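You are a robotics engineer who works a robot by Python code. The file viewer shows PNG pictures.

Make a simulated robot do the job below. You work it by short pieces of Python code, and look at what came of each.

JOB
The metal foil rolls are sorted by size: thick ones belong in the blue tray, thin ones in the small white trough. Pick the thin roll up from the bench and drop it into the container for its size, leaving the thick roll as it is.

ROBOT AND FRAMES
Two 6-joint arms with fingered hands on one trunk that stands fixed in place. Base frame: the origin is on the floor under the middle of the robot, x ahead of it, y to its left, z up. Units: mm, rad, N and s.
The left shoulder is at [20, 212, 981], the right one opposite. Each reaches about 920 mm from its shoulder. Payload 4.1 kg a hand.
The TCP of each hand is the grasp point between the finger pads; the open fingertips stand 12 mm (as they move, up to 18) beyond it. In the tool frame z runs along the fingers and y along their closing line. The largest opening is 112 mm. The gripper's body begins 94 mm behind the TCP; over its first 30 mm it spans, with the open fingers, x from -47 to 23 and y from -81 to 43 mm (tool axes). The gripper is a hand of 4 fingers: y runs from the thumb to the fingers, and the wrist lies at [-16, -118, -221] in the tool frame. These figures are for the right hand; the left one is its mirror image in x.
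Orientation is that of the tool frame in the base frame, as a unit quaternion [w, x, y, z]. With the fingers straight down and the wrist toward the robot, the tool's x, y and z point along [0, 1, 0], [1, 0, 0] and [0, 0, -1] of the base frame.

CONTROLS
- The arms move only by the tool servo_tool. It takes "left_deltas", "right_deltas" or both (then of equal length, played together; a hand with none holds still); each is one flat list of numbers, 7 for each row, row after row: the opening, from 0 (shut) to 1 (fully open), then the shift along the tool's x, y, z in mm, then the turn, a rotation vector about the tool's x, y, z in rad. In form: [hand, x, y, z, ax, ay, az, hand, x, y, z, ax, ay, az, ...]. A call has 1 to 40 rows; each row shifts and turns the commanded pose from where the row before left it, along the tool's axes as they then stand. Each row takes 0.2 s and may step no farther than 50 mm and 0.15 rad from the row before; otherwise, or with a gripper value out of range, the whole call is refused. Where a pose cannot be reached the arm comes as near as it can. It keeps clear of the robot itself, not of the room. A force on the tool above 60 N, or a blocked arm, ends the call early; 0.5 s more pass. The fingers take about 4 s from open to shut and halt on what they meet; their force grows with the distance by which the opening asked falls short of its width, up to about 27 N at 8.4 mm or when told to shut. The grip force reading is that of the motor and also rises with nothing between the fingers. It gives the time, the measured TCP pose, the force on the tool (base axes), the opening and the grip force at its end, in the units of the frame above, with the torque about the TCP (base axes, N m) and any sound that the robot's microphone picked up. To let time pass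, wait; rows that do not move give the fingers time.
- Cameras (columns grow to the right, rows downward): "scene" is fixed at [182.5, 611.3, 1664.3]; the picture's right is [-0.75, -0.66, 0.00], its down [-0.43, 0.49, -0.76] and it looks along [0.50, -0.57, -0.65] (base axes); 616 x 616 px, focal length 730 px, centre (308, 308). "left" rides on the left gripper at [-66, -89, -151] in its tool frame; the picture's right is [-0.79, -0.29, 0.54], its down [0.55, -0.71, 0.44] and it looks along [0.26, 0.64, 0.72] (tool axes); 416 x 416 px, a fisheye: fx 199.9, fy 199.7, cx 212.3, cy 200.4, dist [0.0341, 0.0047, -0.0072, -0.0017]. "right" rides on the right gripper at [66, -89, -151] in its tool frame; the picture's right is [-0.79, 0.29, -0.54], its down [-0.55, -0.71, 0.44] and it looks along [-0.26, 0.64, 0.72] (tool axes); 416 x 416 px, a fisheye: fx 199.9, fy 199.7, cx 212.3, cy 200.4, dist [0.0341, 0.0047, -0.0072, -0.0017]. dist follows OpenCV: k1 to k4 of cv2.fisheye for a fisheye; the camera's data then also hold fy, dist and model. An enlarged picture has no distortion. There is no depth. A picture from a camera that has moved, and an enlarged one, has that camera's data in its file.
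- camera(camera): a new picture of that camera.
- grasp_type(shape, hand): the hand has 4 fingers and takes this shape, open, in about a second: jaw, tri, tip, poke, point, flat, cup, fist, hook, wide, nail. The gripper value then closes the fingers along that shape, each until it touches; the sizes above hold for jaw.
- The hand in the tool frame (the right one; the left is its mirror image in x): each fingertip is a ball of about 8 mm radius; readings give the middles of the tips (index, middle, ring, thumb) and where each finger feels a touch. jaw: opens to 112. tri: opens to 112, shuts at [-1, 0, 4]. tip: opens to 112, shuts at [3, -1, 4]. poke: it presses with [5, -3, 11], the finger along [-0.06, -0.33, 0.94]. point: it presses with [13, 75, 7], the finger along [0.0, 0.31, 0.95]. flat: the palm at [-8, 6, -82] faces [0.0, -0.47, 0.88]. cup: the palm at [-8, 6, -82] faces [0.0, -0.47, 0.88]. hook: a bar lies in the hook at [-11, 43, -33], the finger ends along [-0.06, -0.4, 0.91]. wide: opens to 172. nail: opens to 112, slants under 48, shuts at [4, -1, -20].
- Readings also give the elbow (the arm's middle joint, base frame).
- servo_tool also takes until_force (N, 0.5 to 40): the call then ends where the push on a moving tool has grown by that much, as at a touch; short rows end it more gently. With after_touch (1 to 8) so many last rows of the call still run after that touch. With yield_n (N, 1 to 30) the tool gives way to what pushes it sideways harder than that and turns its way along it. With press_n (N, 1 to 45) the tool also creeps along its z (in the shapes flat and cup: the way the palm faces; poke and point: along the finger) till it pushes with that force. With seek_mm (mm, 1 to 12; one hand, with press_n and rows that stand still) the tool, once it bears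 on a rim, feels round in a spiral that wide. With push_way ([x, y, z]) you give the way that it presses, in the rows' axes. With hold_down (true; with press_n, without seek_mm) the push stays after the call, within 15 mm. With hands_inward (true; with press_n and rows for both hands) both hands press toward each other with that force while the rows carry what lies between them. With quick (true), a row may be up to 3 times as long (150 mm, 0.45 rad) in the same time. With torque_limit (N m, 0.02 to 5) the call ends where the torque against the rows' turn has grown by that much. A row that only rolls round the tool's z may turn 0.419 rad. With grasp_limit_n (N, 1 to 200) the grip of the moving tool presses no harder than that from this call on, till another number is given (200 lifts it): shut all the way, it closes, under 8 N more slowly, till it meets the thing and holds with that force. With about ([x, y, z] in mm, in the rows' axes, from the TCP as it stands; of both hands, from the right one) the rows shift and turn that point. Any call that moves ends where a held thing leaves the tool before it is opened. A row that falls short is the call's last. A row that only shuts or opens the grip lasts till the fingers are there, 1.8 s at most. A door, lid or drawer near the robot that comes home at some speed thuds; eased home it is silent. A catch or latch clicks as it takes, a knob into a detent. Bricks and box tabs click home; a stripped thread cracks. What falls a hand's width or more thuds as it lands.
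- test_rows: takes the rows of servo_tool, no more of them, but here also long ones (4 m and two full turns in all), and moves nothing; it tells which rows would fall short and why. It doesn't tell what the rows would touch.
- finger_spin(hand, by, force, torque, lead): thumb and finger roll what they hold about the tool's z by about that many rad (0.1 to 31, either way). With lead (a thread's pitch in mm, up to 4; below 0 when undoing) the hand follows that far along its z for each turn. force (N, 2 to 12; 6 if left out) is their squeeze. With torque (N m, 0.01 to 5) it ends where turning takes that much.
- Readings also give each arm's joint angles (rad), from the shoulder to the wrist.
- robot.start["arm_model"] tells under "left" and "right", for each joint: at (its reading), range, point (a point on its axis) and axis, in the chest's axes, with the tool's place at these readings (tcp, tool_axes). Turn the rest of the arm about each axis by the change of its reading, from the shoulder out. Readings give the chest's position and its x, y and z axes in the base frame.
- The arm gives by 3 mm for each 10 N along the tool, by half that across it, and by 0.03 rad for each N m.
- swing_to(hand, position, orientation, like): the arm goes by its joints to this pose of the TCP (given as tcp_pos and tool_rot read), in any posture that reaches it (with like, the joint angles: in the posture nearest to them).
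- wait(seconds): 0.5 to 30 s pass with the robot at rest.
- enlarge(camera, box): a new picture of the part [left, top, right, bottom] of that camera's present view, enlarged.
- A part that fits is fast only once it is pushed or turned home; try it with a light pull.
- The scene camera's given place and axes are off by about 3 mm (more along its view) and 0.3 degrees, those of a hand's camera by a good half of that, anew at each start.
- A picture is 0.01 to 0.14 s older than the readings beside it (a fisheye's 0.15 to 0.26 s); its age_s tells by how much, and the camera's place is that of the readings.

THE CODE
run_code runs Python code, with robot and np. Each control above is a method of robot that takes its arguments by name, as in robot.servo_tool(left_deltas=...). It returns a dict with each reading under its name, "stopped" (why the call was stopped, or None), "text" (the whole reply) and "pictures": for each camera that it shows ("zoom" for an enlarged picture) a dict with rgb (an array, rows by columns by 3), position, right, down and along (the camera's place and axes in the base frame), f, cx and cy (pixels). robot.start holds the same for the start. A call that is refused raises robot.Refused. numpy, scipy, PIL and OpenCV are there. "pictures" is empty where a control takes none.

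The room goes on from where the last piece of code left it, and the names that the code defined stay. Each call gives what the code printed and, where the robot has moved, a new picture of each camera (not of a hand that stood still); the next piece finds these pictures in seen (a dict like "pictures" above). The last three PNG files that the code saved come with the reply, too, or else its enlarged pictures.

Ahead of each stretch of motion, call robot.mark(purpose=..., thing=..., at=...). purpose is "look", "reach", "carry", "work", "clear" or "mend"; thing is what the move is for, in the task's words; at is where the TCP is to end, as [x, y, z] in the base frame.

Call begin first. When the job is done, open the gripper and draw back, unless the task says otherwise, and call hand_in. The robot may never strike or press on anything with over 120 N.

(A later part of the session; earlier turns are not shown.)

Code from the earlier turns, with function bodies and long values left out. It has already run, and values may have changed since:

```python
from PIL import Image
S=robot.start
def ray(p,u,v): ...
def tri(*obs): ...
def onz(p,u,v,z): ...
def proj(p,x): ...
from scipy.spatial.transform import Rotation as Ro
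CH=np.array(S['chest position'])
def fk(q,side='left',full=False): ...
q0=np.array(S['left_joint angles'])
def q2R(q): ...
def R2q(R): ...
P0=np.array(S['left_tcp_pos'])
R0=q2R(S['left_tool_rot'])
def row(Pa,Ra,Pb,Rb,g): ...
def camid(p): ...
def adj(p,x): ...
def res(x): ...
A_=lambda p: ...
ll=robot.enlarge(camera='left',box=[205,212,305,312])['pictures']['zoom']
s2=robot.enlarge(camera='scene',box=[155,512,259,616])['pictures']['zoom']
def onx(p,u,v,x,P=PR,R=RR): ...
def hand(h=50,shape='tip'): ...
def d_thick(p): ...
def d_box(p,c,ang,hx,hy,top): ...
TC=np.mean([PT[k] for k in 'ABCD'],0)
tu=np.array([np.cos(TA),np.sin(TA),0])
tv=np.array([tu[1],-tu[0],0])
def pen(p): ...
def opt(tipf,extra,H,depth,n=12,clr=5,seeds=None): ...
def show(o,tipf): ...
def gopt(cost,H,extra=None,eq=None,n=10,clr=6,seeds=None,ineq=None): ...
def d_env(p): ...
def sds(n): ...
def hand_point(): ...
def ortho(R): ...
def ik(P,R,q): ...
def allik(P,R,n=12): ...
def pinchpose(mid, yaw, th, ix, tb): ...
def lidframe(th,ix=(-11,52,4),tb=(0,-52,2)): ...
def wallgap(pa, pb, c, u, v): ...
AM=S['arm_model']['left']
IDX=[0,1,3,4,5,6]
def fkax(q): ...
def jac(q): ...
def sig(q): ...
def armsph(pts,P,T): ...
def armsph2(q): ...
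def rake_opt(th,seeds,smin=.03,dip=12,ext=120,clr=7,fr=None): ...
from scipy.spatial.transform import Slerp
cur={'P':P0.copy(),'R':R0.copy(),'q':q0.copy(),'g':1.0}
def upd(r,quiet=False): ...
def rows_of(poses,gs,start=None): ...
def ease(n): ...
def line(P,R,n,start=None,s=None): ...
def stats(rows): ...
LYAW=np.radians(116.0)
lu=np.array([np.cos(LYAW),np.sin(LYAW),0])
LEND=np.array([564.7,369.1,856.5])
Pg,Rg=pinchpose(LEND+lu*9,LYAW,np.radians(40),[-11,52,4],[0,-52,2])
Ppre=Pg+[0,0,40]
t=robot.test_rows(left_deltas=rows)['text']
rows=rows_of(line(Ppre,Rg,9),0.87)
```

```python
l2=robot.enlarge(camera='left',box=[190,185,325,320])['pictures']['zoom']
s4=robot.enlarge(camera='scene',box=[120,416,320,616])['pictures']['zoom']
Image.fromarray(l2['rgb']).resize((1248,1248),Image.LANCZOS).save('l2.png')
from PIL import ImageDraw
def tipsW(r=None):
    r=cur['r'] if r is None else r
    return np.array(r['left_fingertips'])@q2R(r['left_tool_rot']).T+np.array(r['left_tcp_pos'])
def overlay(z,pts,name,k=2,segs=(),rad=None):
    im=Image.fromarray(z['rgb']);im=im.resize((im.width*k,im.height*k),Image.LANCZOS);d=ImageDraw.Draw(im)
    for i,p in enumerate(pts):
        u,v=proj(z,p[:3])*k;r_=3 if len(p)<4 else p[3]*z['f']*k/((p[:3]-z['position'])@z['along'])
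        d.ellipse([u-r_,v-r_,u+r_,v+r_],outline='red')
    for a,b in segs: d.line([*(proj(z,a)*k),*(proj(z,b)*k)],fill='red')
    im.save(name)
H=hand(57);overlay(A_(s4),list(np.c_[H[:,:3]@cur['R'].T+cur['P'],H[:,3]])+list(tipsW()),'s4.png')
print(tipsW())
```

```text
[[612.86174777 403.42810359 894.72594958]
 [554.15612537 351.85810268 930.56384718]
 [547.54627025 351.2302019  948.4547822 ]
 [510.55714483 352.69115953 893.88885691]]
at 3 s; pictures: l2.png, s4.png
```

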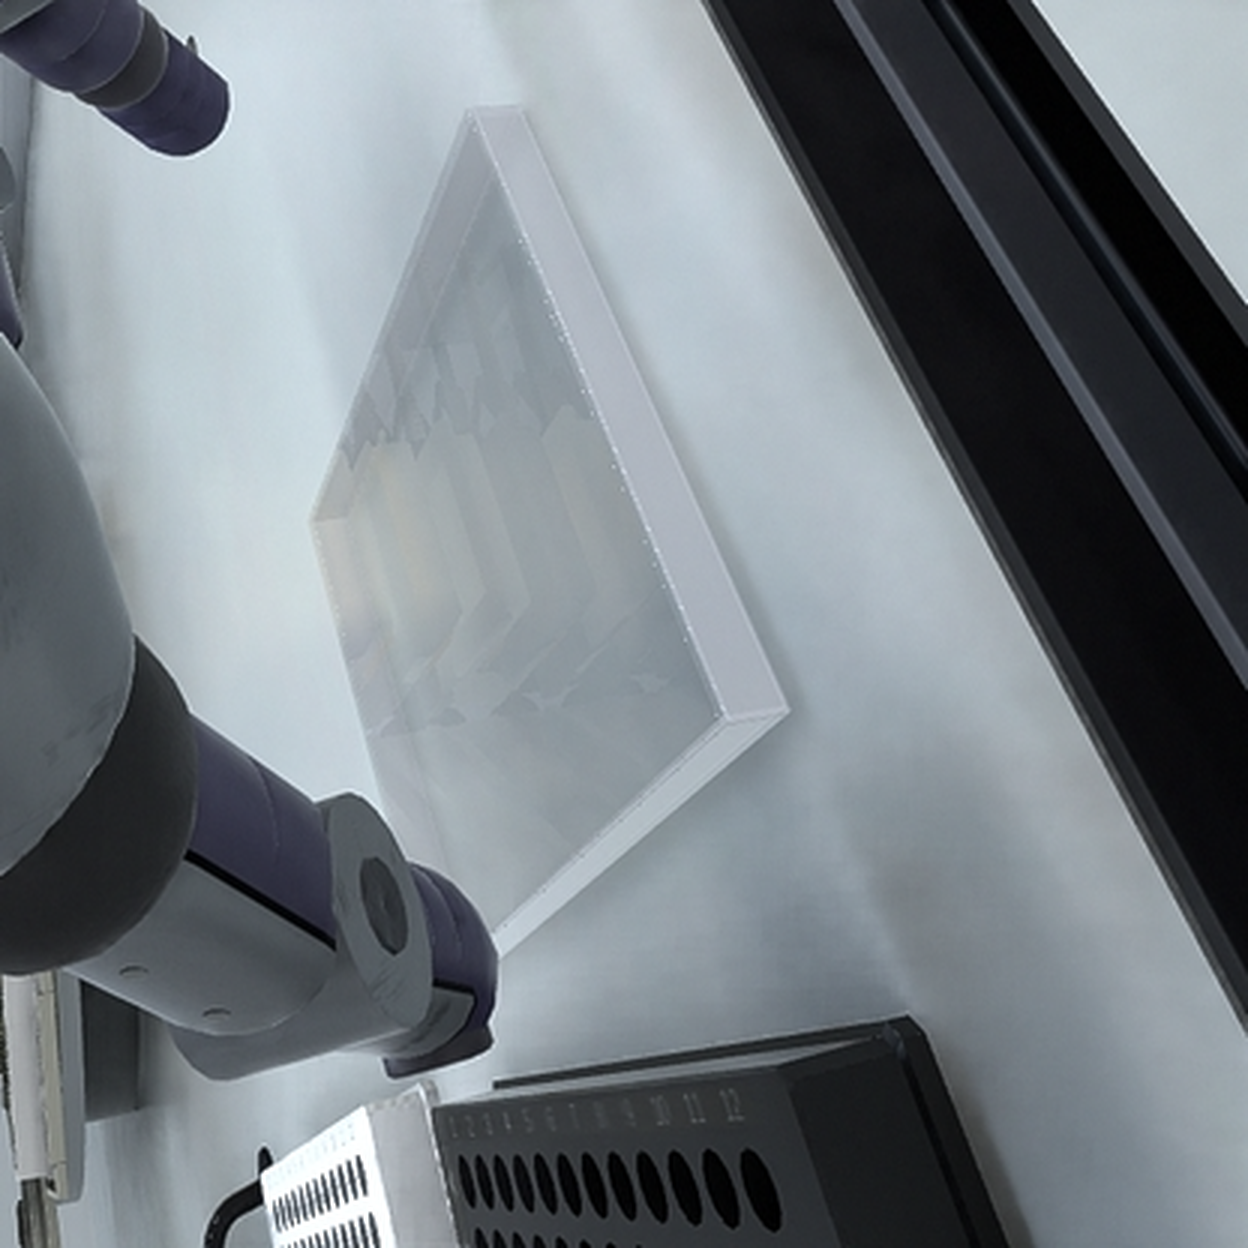

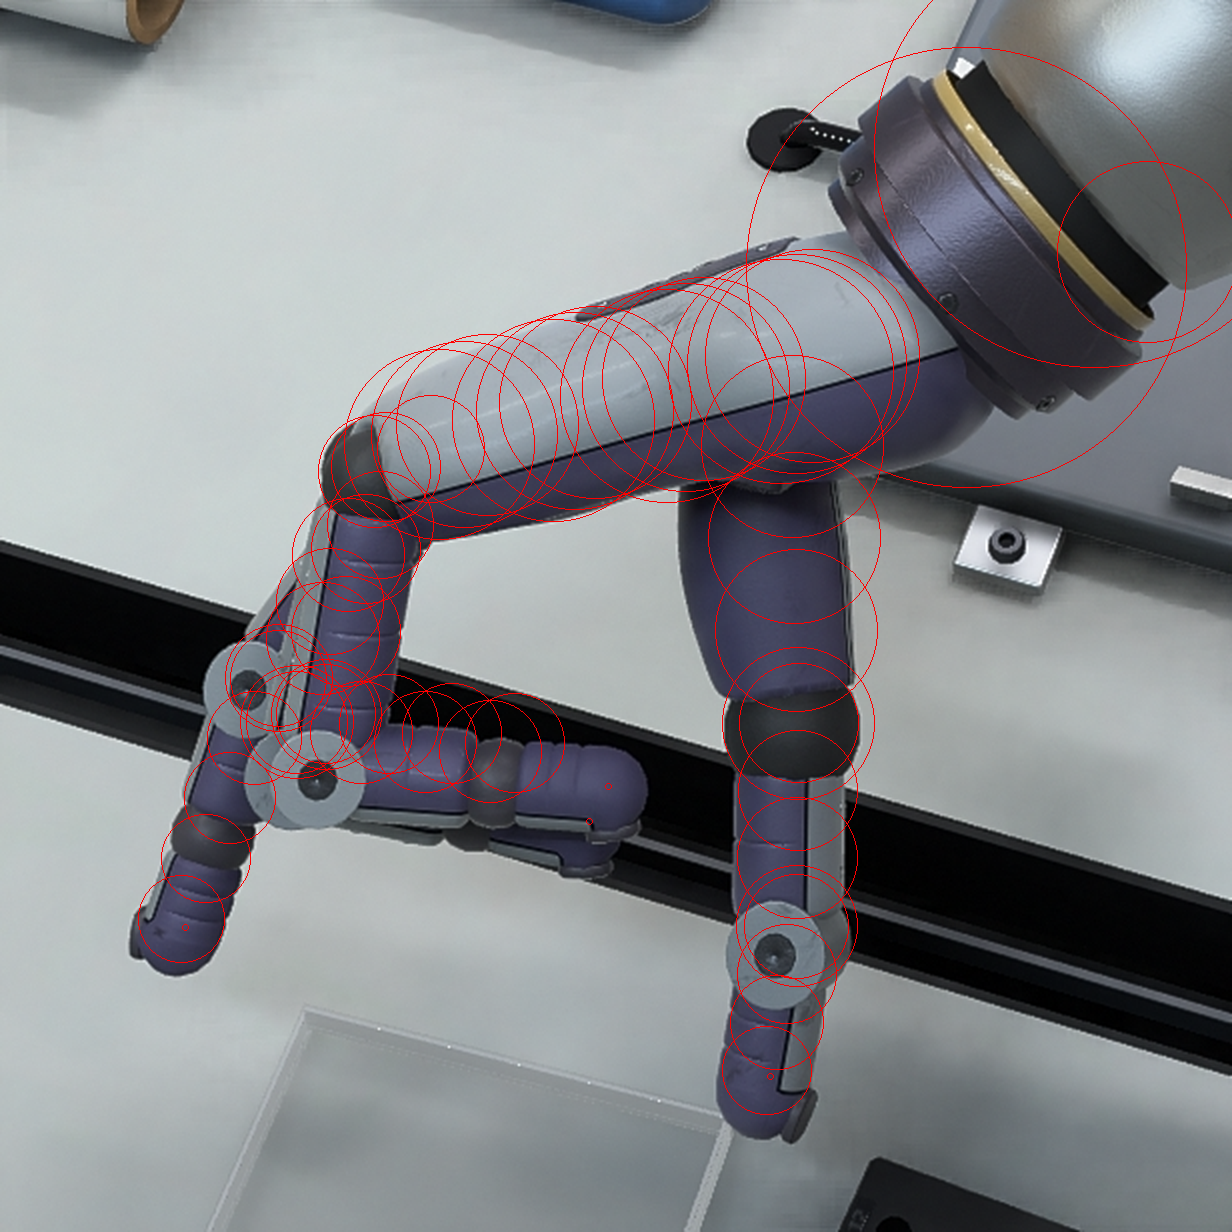

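```python
print('L1',tri((l2,470/3,106/3),(ll,343/2,71/2)),tri((l2,470/3,106/3),(A_(s2),170/2,194/2+300)))
print('L2',tri((l2,722/3,716/3),(ll,541/2,270/2)),tri((l2,722/3,716/3),(A_(s2),990/2,405/2+300)))
print('L3',tri((l2,310/3,519/3),(ll,56/2,352/2)))
L1=tri((l2,470/3,106/3),(ll,343/2,71/2))[0];L2=tri((l2,722/3,716/3),(ll,541/2,270/2))[0];L3=tri((l2,310/3,519/3),(ll,56/2,352/2))[0]
for h in(8,9,10): print(h,proj(l2,L1-[0,0,h])*3,proj(l2,L2-[0,0,h])*3)
print(proj(l2,tipsW())*3, 8*l2['f']*3/((tipsW()-l2['position'])@l2['along']))
print(np.degrees(np.arctan2(*(L3-L1)[1::-1])),np.degrees(np.arctan2(*(L1-L2)[1::-1])),np.linalg.norm(L1-L2),np.linalg.norm(L1-L3))
```

```text
L1 (array([601.8, 387.2, 858.9]), [0.9, 0.9]) (array([603.2, 389.2, 858.6]), [0.1, 0.1])
L2 (array([524.9, 349.5, 858.6]), [0.7, 0.7]) (array([525.6, 350.9, 858.3]), [0.3, 0.3])
L3 (array([545.2, 501.7, 860.2]), [0.6, 0.6])
8 [526.43794899 107.25485854] [794.33908988 710.94385669]
9 [532.96714844 106.76927273] [802.74825085 709.5154122 ]
10 [539.48381812 106.28461878] [811.13578227 708.09064187]
[[ 195.80628528   84.72108192]
 [  13.80365682  522.6118516 ]
 [-163.31325176  615.50772738]
 [ 420.09401605  924.22724208]] [53.8660935  78.97840911 82.12984759 79.98282739]
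116.30425286140311 26.11626834854911 85.64455616091426 127.7321416089153
at 3 s; pictures: none, as the robot has not moved
```

```python
tw=tipsW()
overlay(l2,[np.r_[t,8] for t in tw]+list(tw),'l2o.png',k=3,segs=[(tw[0],tw[0]-[0,0,36]),(tw[3],tw[3]-[0,0,36])])
```

```text
at 3 s; pictures: l2o.png
```

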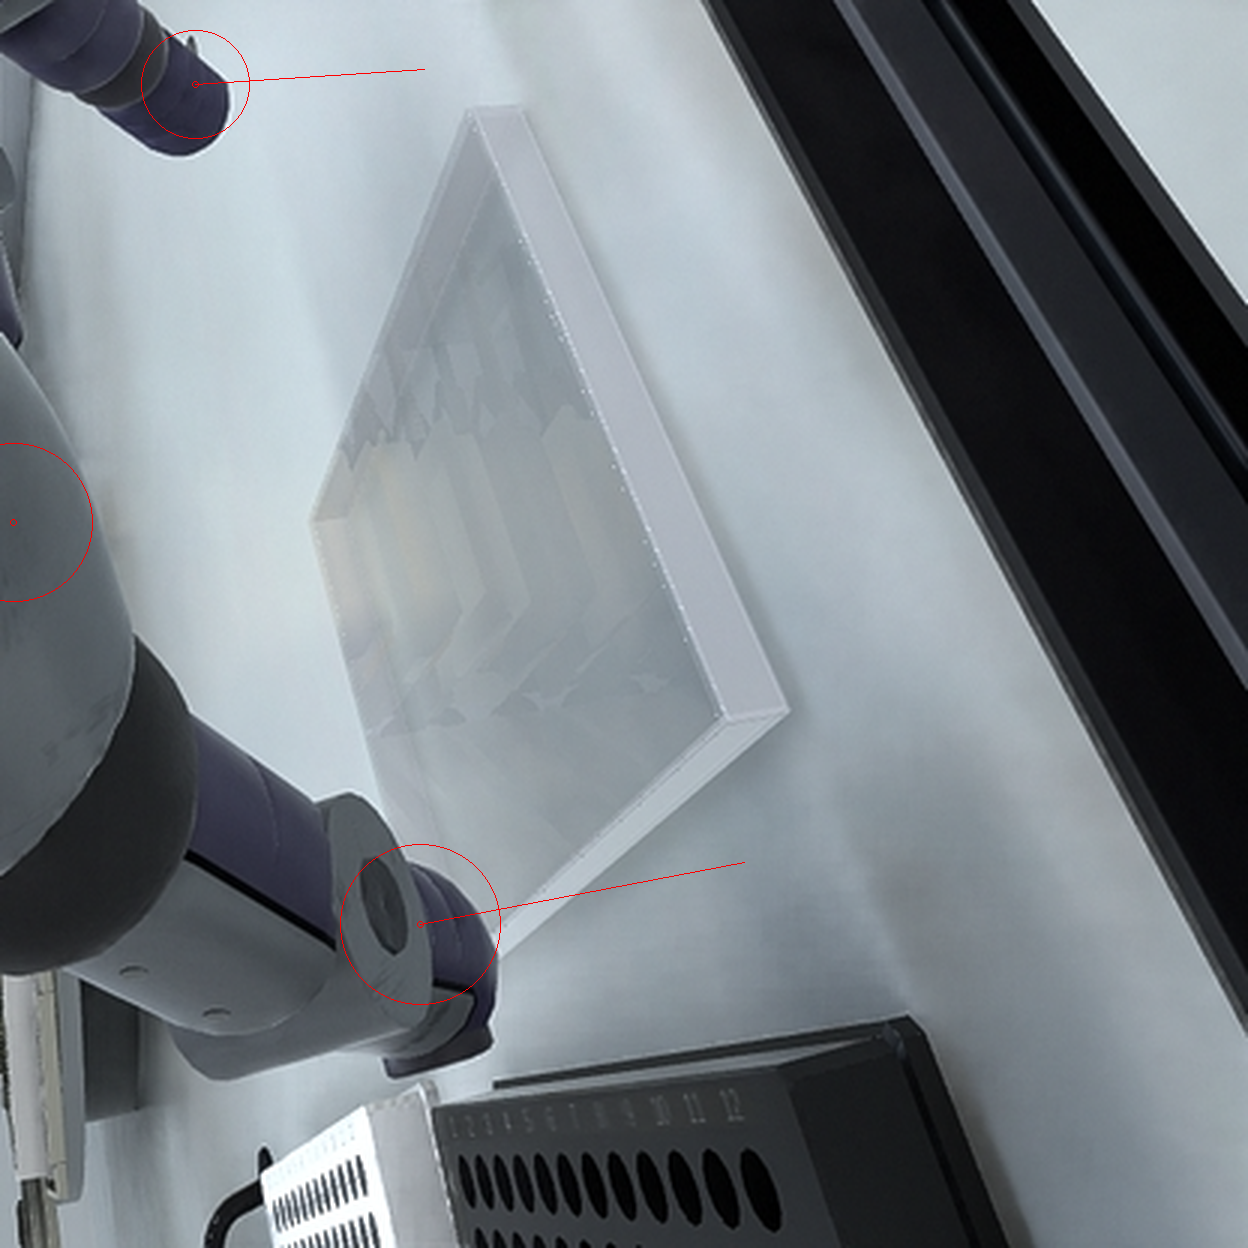

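```python
ZB=850.3
LYAW=np.radians(116.2);lu=np.array([np.cos(LYAW),np.sin(LYAW),0]);lv=np.array([lu[1],-lu[0],0])
LEND=(L1+L2)/2+lv*0.8;LEND[2]=ZB+8
Pg,Rg=pinchpose(LEND+lu*8,LYAW,np.radians(40),[-11.7,52,5.5],[-.3,-54,3])
print(Pg)
upd(robot.servo_tool(left_deltas=rows_of(line(Pg+[0,0,10],Rg,3),0.87)),True);print(cur['P'])
poses=[(Pg+[0,0,z],Rg) for z in(6,3,1.5,0,-1.5,-3)]
upd(robot.servo_tool(left_deltas=rows_of(poses,0.87),until_force=3));print(tipsW())
```

```text
[560.49134415 376.54446761 865.69058173]
[558.9 376.8 876.6]
time_s: 6.1
left_tcp_pos: [560.9, 377.3, 862.7]
left_tool_rot: [-0.342, 0.443, 0.79, 0.251]
left_force: [-0.1, 0.2, 1.4]
left_wrist_torque: [-0.03, 0.13, -0.02]
left_opening: 96.2
left_grasp_force: 0.1
left_shape: tip
left_fingertips: [[-11.8, 55.9, 5.4], [10.6, -16.6, -35.0], [26.4, -20.9, -44.8], [0.0, -57.1, 3.1]]
left_touch: [-, -, -, [-2.8, -64.6, 10.9]]
left_joint angles: [-0.075, 0.822, 0.0, 1.888, -1.695, 1.361, 1.578]
left_elbow: [316.3, 268.8, 1202.7]
left joints allow a turn about the tool's z of: [2.094, -1.047]
stopped in row 6 (left hand): the force on the tool changed by as much as was asked; the commanded pose now lies on the row's line, as far along as the tool got
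[[612.30246003 401.77009499 855.47424369]
 [553.59921125 350.42412023 891.63623282]
 [547.06199553 349.84294572 909.5554138 ]
 [510.16048241 351.96511096 855.37437705]]
at 6 s; pictures: scene, left
```

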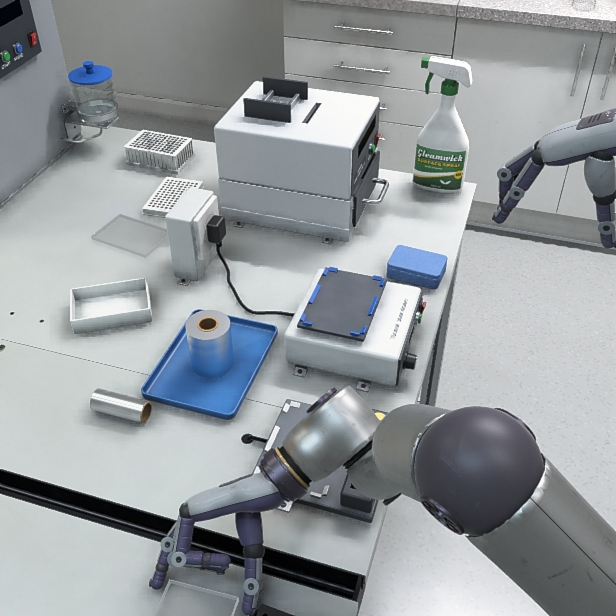

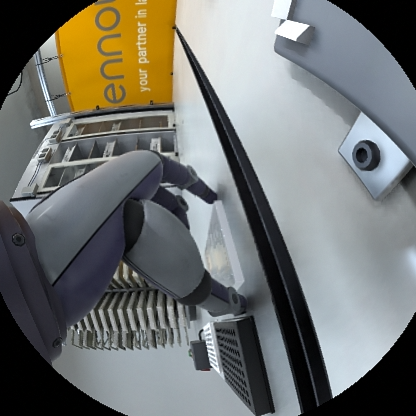

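```python
l3=robot.enlarge(camera='left',box=[160,175,305,320])['pictures']['zoom']
Image.fromarray(l3['rgb']).resize((1248,1248),Image.LANCZOS).save('l3.png')
s5=robot.enlarge(camera='scene',box=[140,486,270,616])['pictures']['zoom']
Image.fromarray(s5['rgb']).resize((1232,1232),Image.LANCZOS).save('s5.png')
```

```text
at 6 s; pictures: l3.png, s5.png
```

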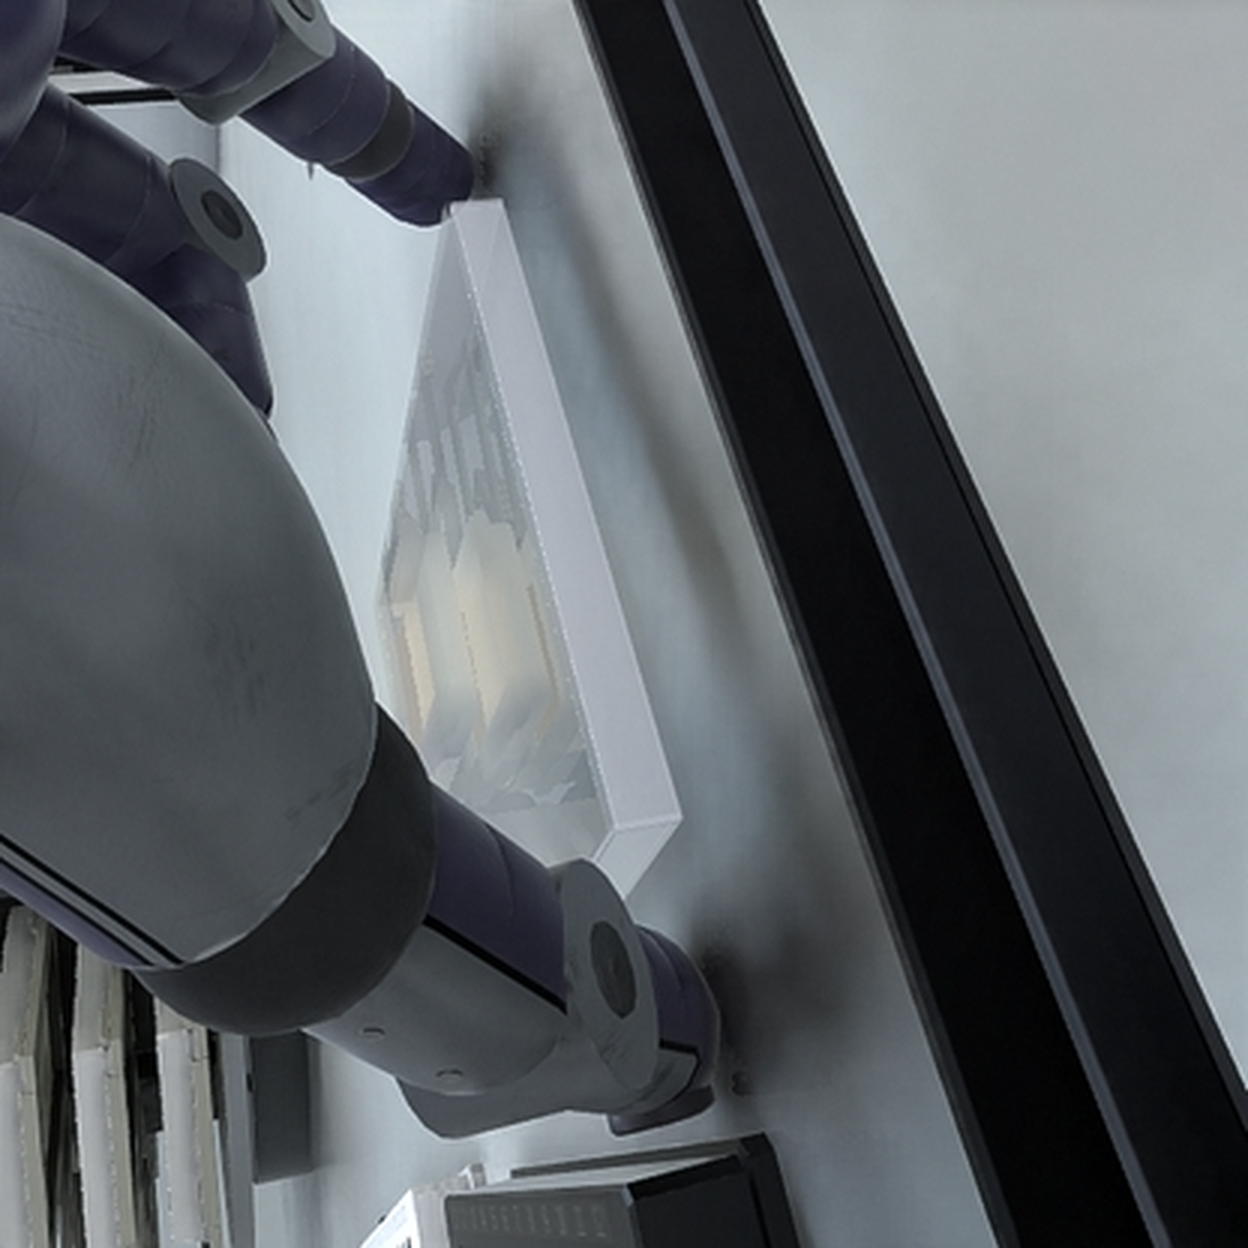

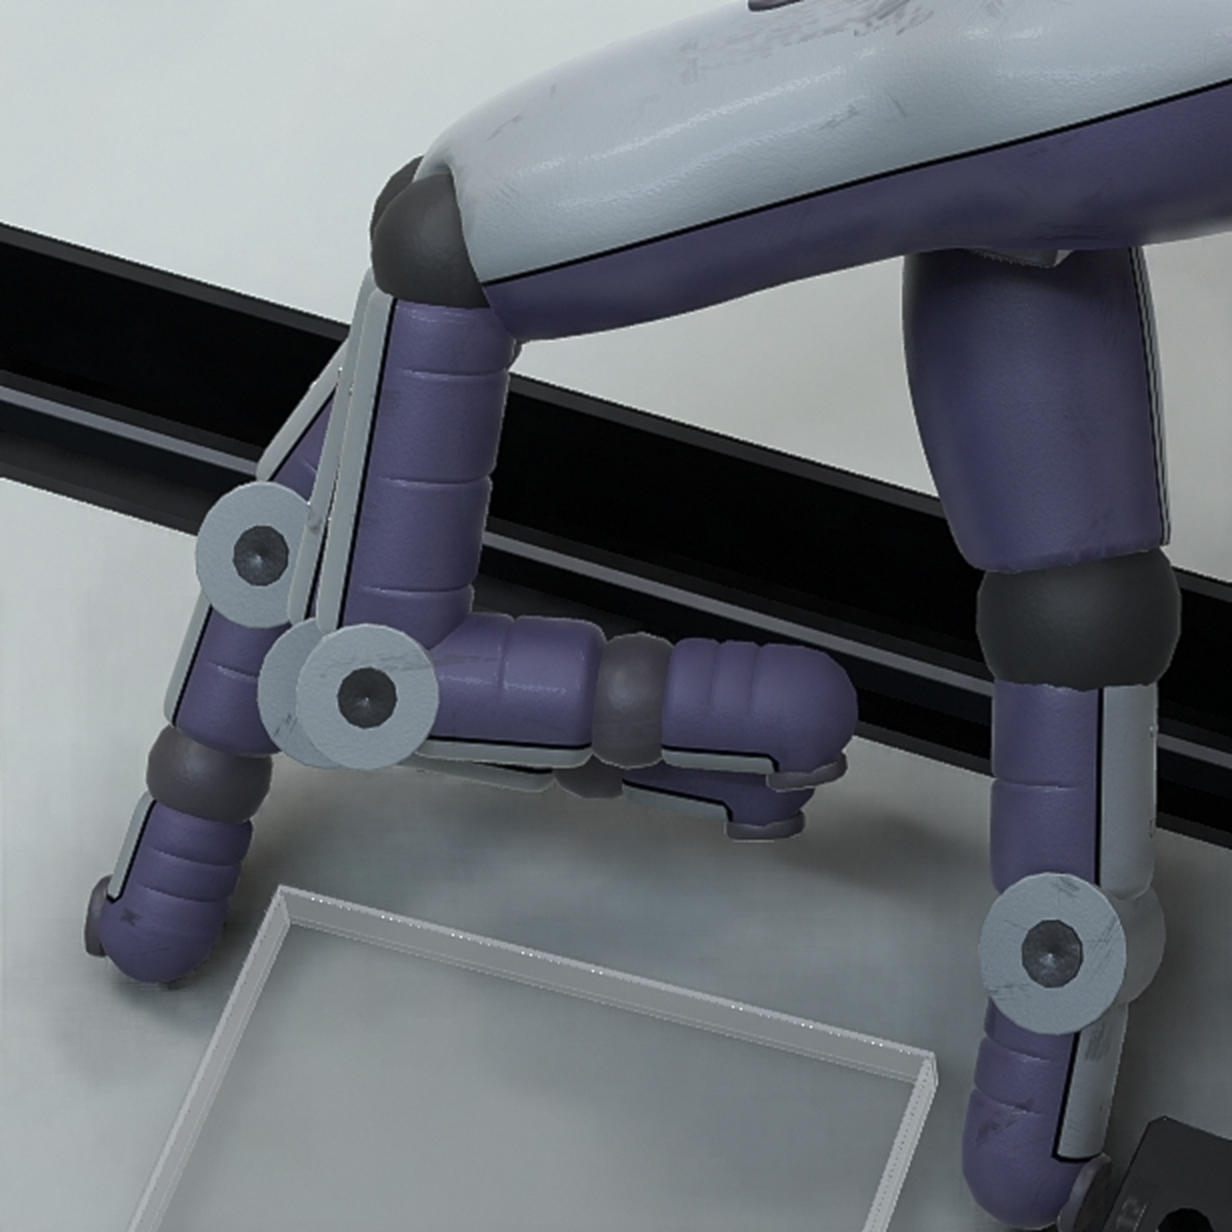

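```python
dn=[float(x) for x in cur['R'].T@[0,0,-1]]
upd(robot.servo_tool(left_deltas=[0,0,0,0,0,0,0]*3,press_n=3,push_way=dn,grasp_limit_n=14));print(tipsW())
LG=(cur['P'].copy(),cur['R'].copy())
l3=robot.enlarge(camera='left',box=[160,175,305,320])['pictures']['zoom']
Image.fromarray(l3['rgb']).resize((832,832),Image.LANCZOS).save('l3.png')
s5=robot.enlarge(camera='scene',box=[140,486,270,616])['pictures']['zoom']
Image.fromarray(s5['rgb']).save('s5.png')
```

```text
time_s: 8.4
left_tcp_pos: [560.8, 377.0, 862.4]
left_tool_rot: [-0.34, 0.441, 0.791, 0.251]
left_force: [0.8, -1.2, 2.8]
left_mean force: [0.29, -0.84, 2.77]
left_wrist_torque: [0.02, 0.0, -0.02]
left_opening: 81.7
left_grasp_force: 14.0
left_shape: tip
left_fingertips: [[-10.0, 45.1, 5.7], [10.8, -21.3, -53.1], [28.6, -24.8, -63.1], [3.2, -51.1, 2.8]]
left_touch: [[-10.2, 40.8, 5.2], -, -, [1.4, -45.8, 4.4]]
left_joint angles: [-0.075, 0.822, 0.0, 1.892, -1.698, 1.363, 1.585]
left_elbow: [318.7, 270.8, 1199.8]
left joints allow a turn about the tool's z of: [2.094, -1.047]
[[601.99515401 397.5476157  855.5257891 ]
 [555.0143115  335.32625428 902.64630077]
 [548.3928059  336.04450585 922.26083055]
 [514.27245162 355.88959353 858.06087791]]
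at 8 s; pictures: scene, left, l3.png, s5.png
```

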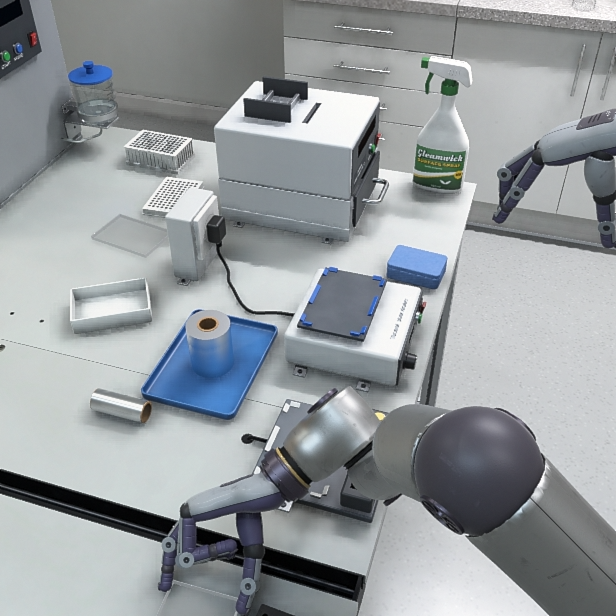

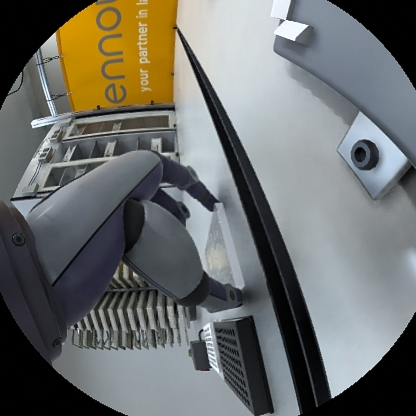

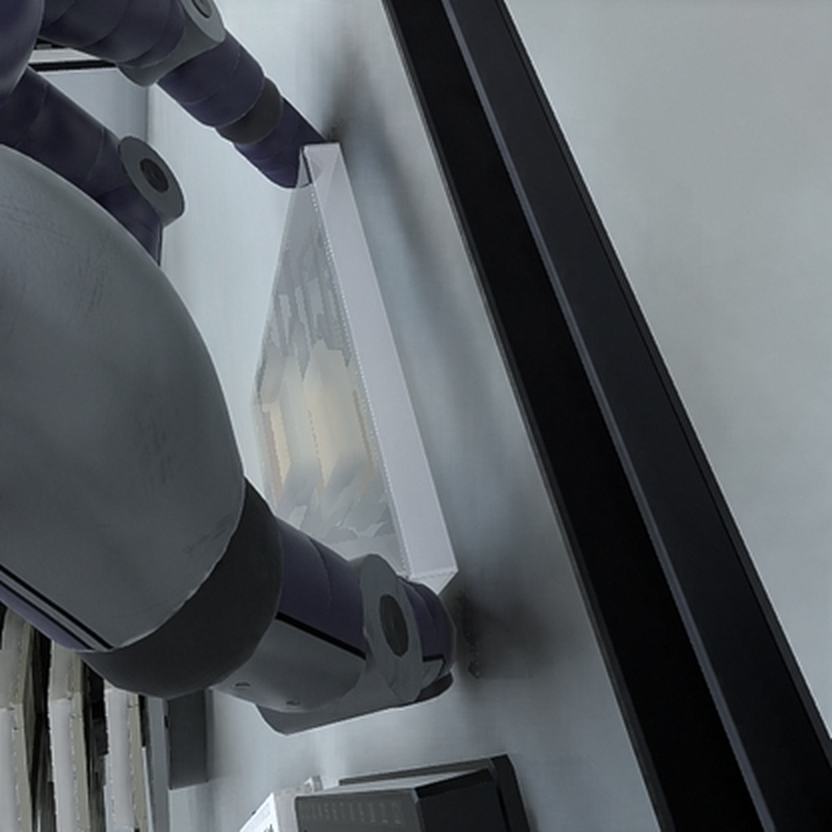

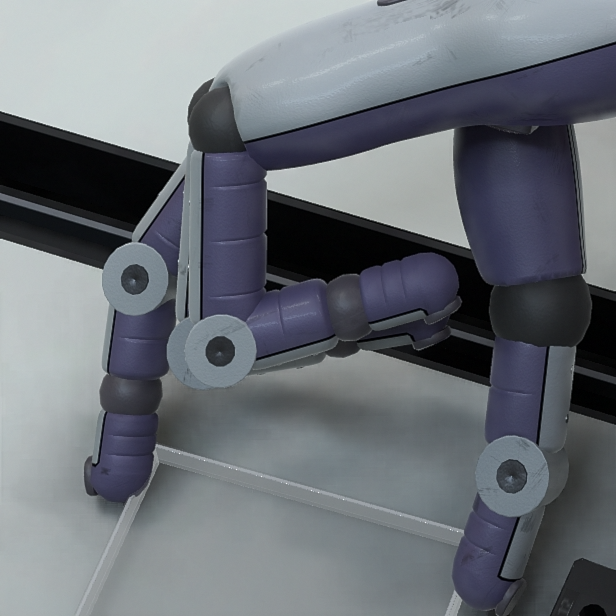

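```python
robot.mark(purpose='carry',thing='clear lid, to the white trough',at=[932,150,945])
poses=[(cur['P']+[0,0,z],cur['R']) for z in(4,10,16)]
upd(robot.servo_tool(left_deltas=rows_of(poses,0)));print(tipsW())
l4=robot.enlarge(camera='left',box=[160,175,305,320])['pictures']['zoom']
Image.fromarray(l4['rgb']).resize((832,832),Image.LANCZOS).save('l4.png')
```

```text
time_s: 9.5
left_tcp_pos: [560.1, 376.4, 877.8]
left_tool_rot: [-0.34, 0.442, 0.791, 0.251]
left_force: [0.7, 1.3, 0.0]
left_wrist_torque: [-0.03, 0.03, 0.0]
left_opening: 69.3
left_grasp_force: 14.1
left_shape: tip
left_fingertips: [[-11.2, 38.9, 5.2], [10.9, -20.0, -55.5], [28.6, -24.8, -63.1], [3.0, -46.0, 2.7]]
left_touch: [[-9.5, 33.7, 5.0], -, -, [-0.6, -50.2, 12.0]]
left_joint angles: [-0.087, 0.796, 0.0, 1.888, -1.681, 1.363, 1.553]
left_elbow: [311.3, 271.1, 1208.0]
left joints allow a turn about the tool's z of: [2.094, -1.047]
[[596.54020583 392.89909468 869.70177343]
 [556.12076315 333.76880516 919.82150521]
 [547.65809316 335.50492654 937.694924  ]
 [518.08227853 357.64855139 873.90330177]]
at 9 s; pictures: scene, left, l4.png
```

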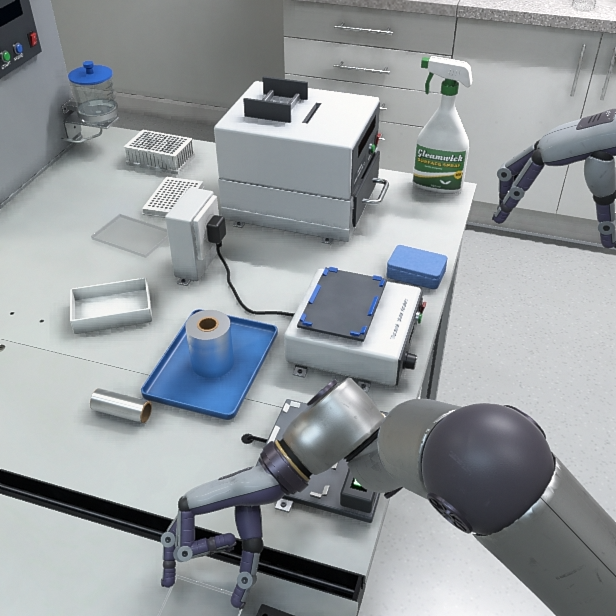

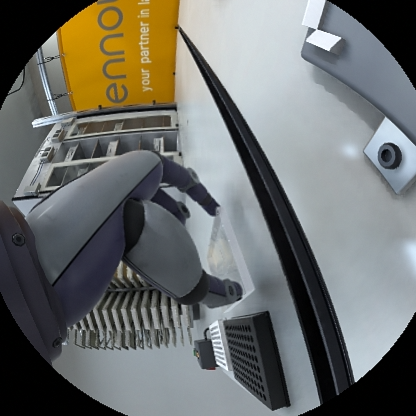

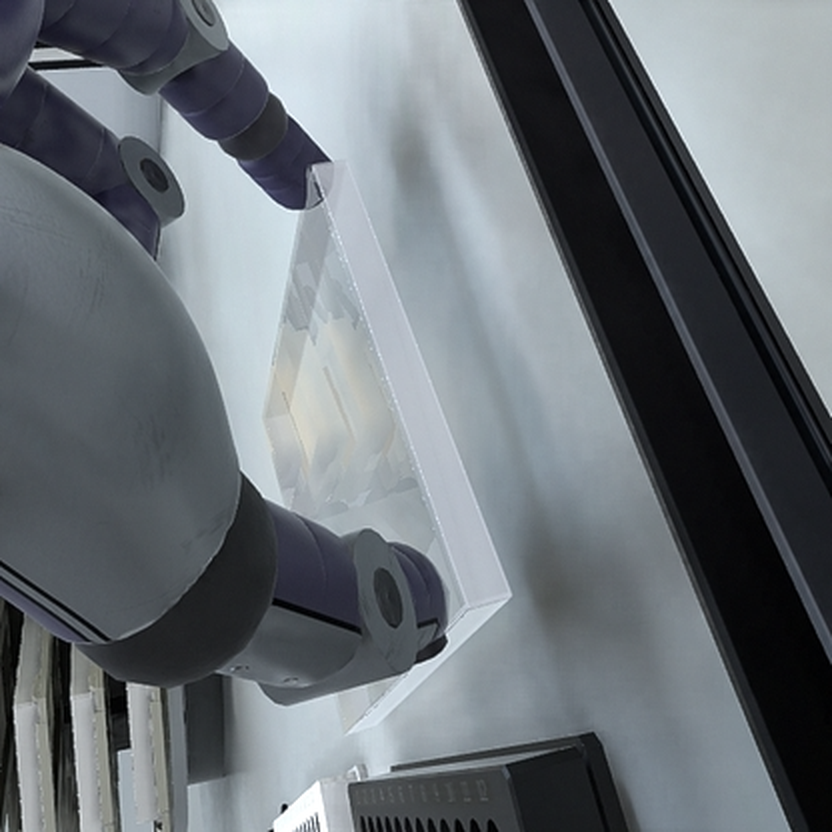

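```python
l5=robot.enlarge(camera='left',box=[200,255,270,325])['pictures']['zoom']
Image.fromarray(l5['rgb']).resize((832,832),Image.LANCZOS).save('l5.png')
s5=robot.enlarge(camera='scene',box=[153,512,257,616])['pictures']['zoom']
Image.fromarray(s5['rgb']).resize((1232,1232),Image.LANCZOS).save('s5.png')
l6=robot.enlarge(camera='left',box=[185,180,255,250])['pictures']['zoom']
Image.fromarray(l6['rgb']).resize((832,832),Image.LANCZOS).save('l6.png')
```

```text
at 9 s; pictures: l5.png, s5.png, l6.png
```

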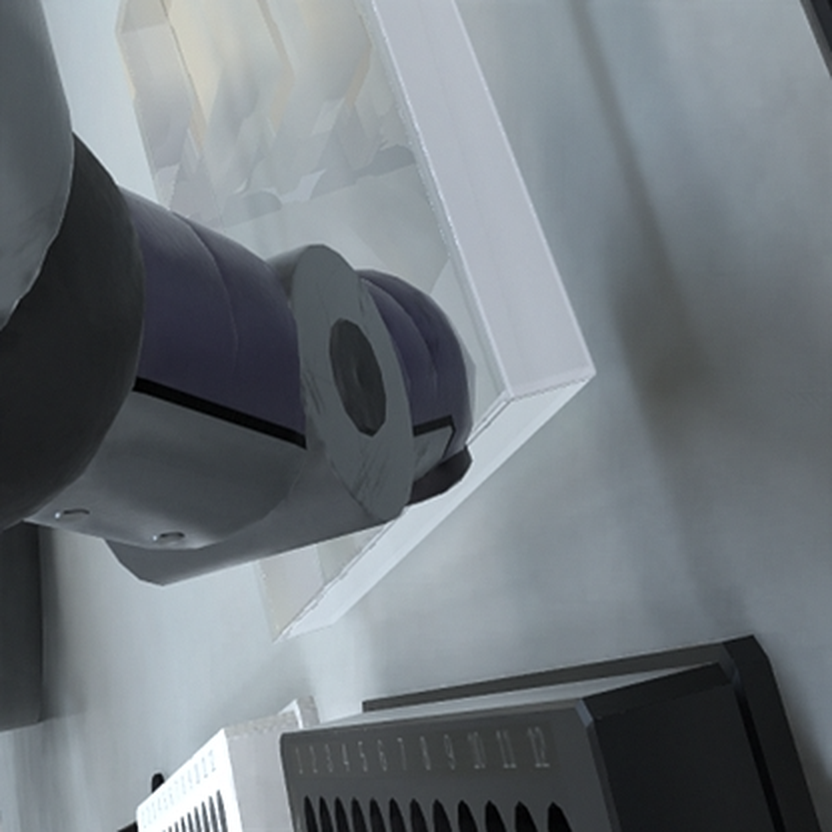

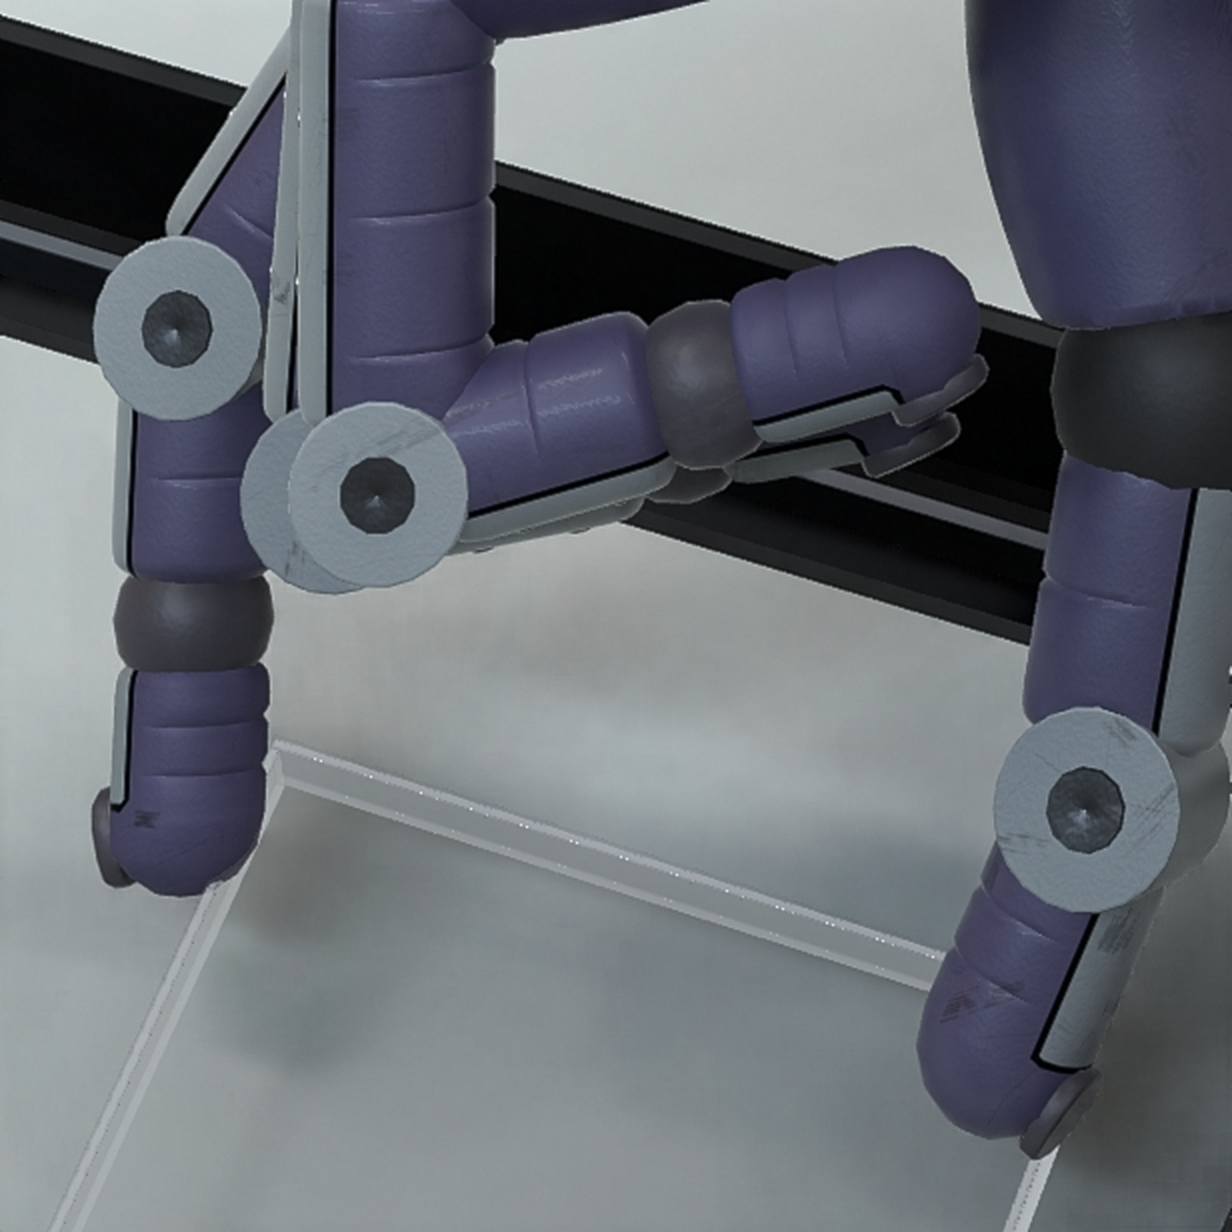

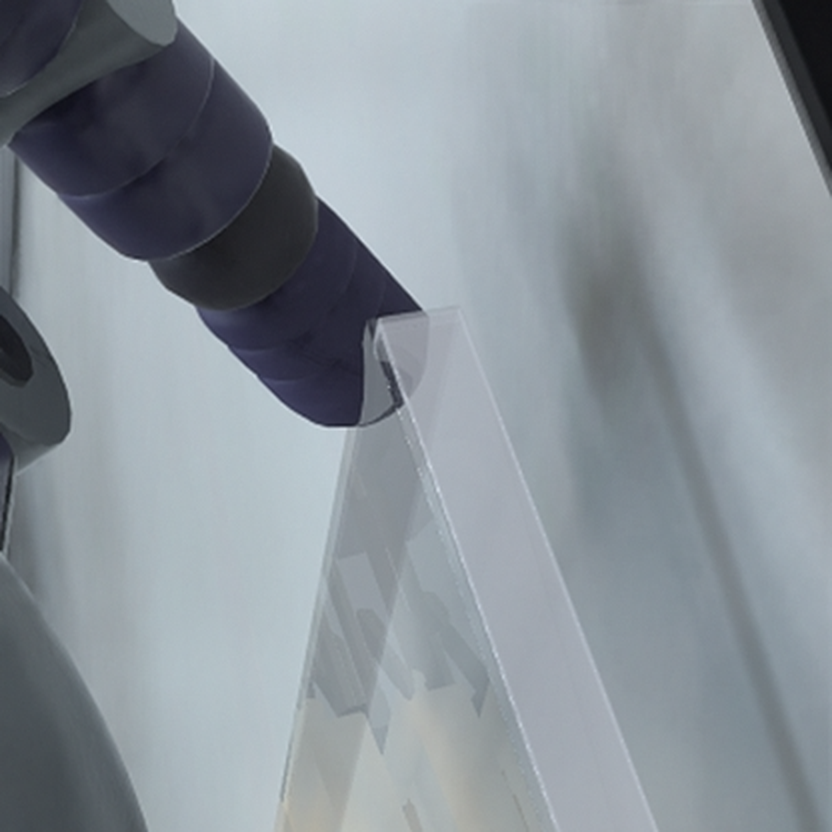

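```python
s6=robot.enlarge(camera='scene',box=[285,512,389,616])['pictures']['zoom']
Image.fromarray((255*(s6['rgb']/255.)**.5).astype('uint8')).resize((1232,1232),Image.LANCZOS).save('s6.png')
Image.fromarray((255*(l2['rgb']/255.)**.5).astype('uint8')).resize((1248,1248),Image.LANCZOS).save('l2g.png')
r6=robot.enlarge(camera='right',box=[5,135,65,195])['pictures']['zoom']
Image.fromarray((255*(r6['rgb']/255.)**.6).astype('uint8')).resize((832,832),Image.LANCZOS).save('r6.png')
```

```text
at 9 s; pictures: s6.png, l2g.png, r6.png
```

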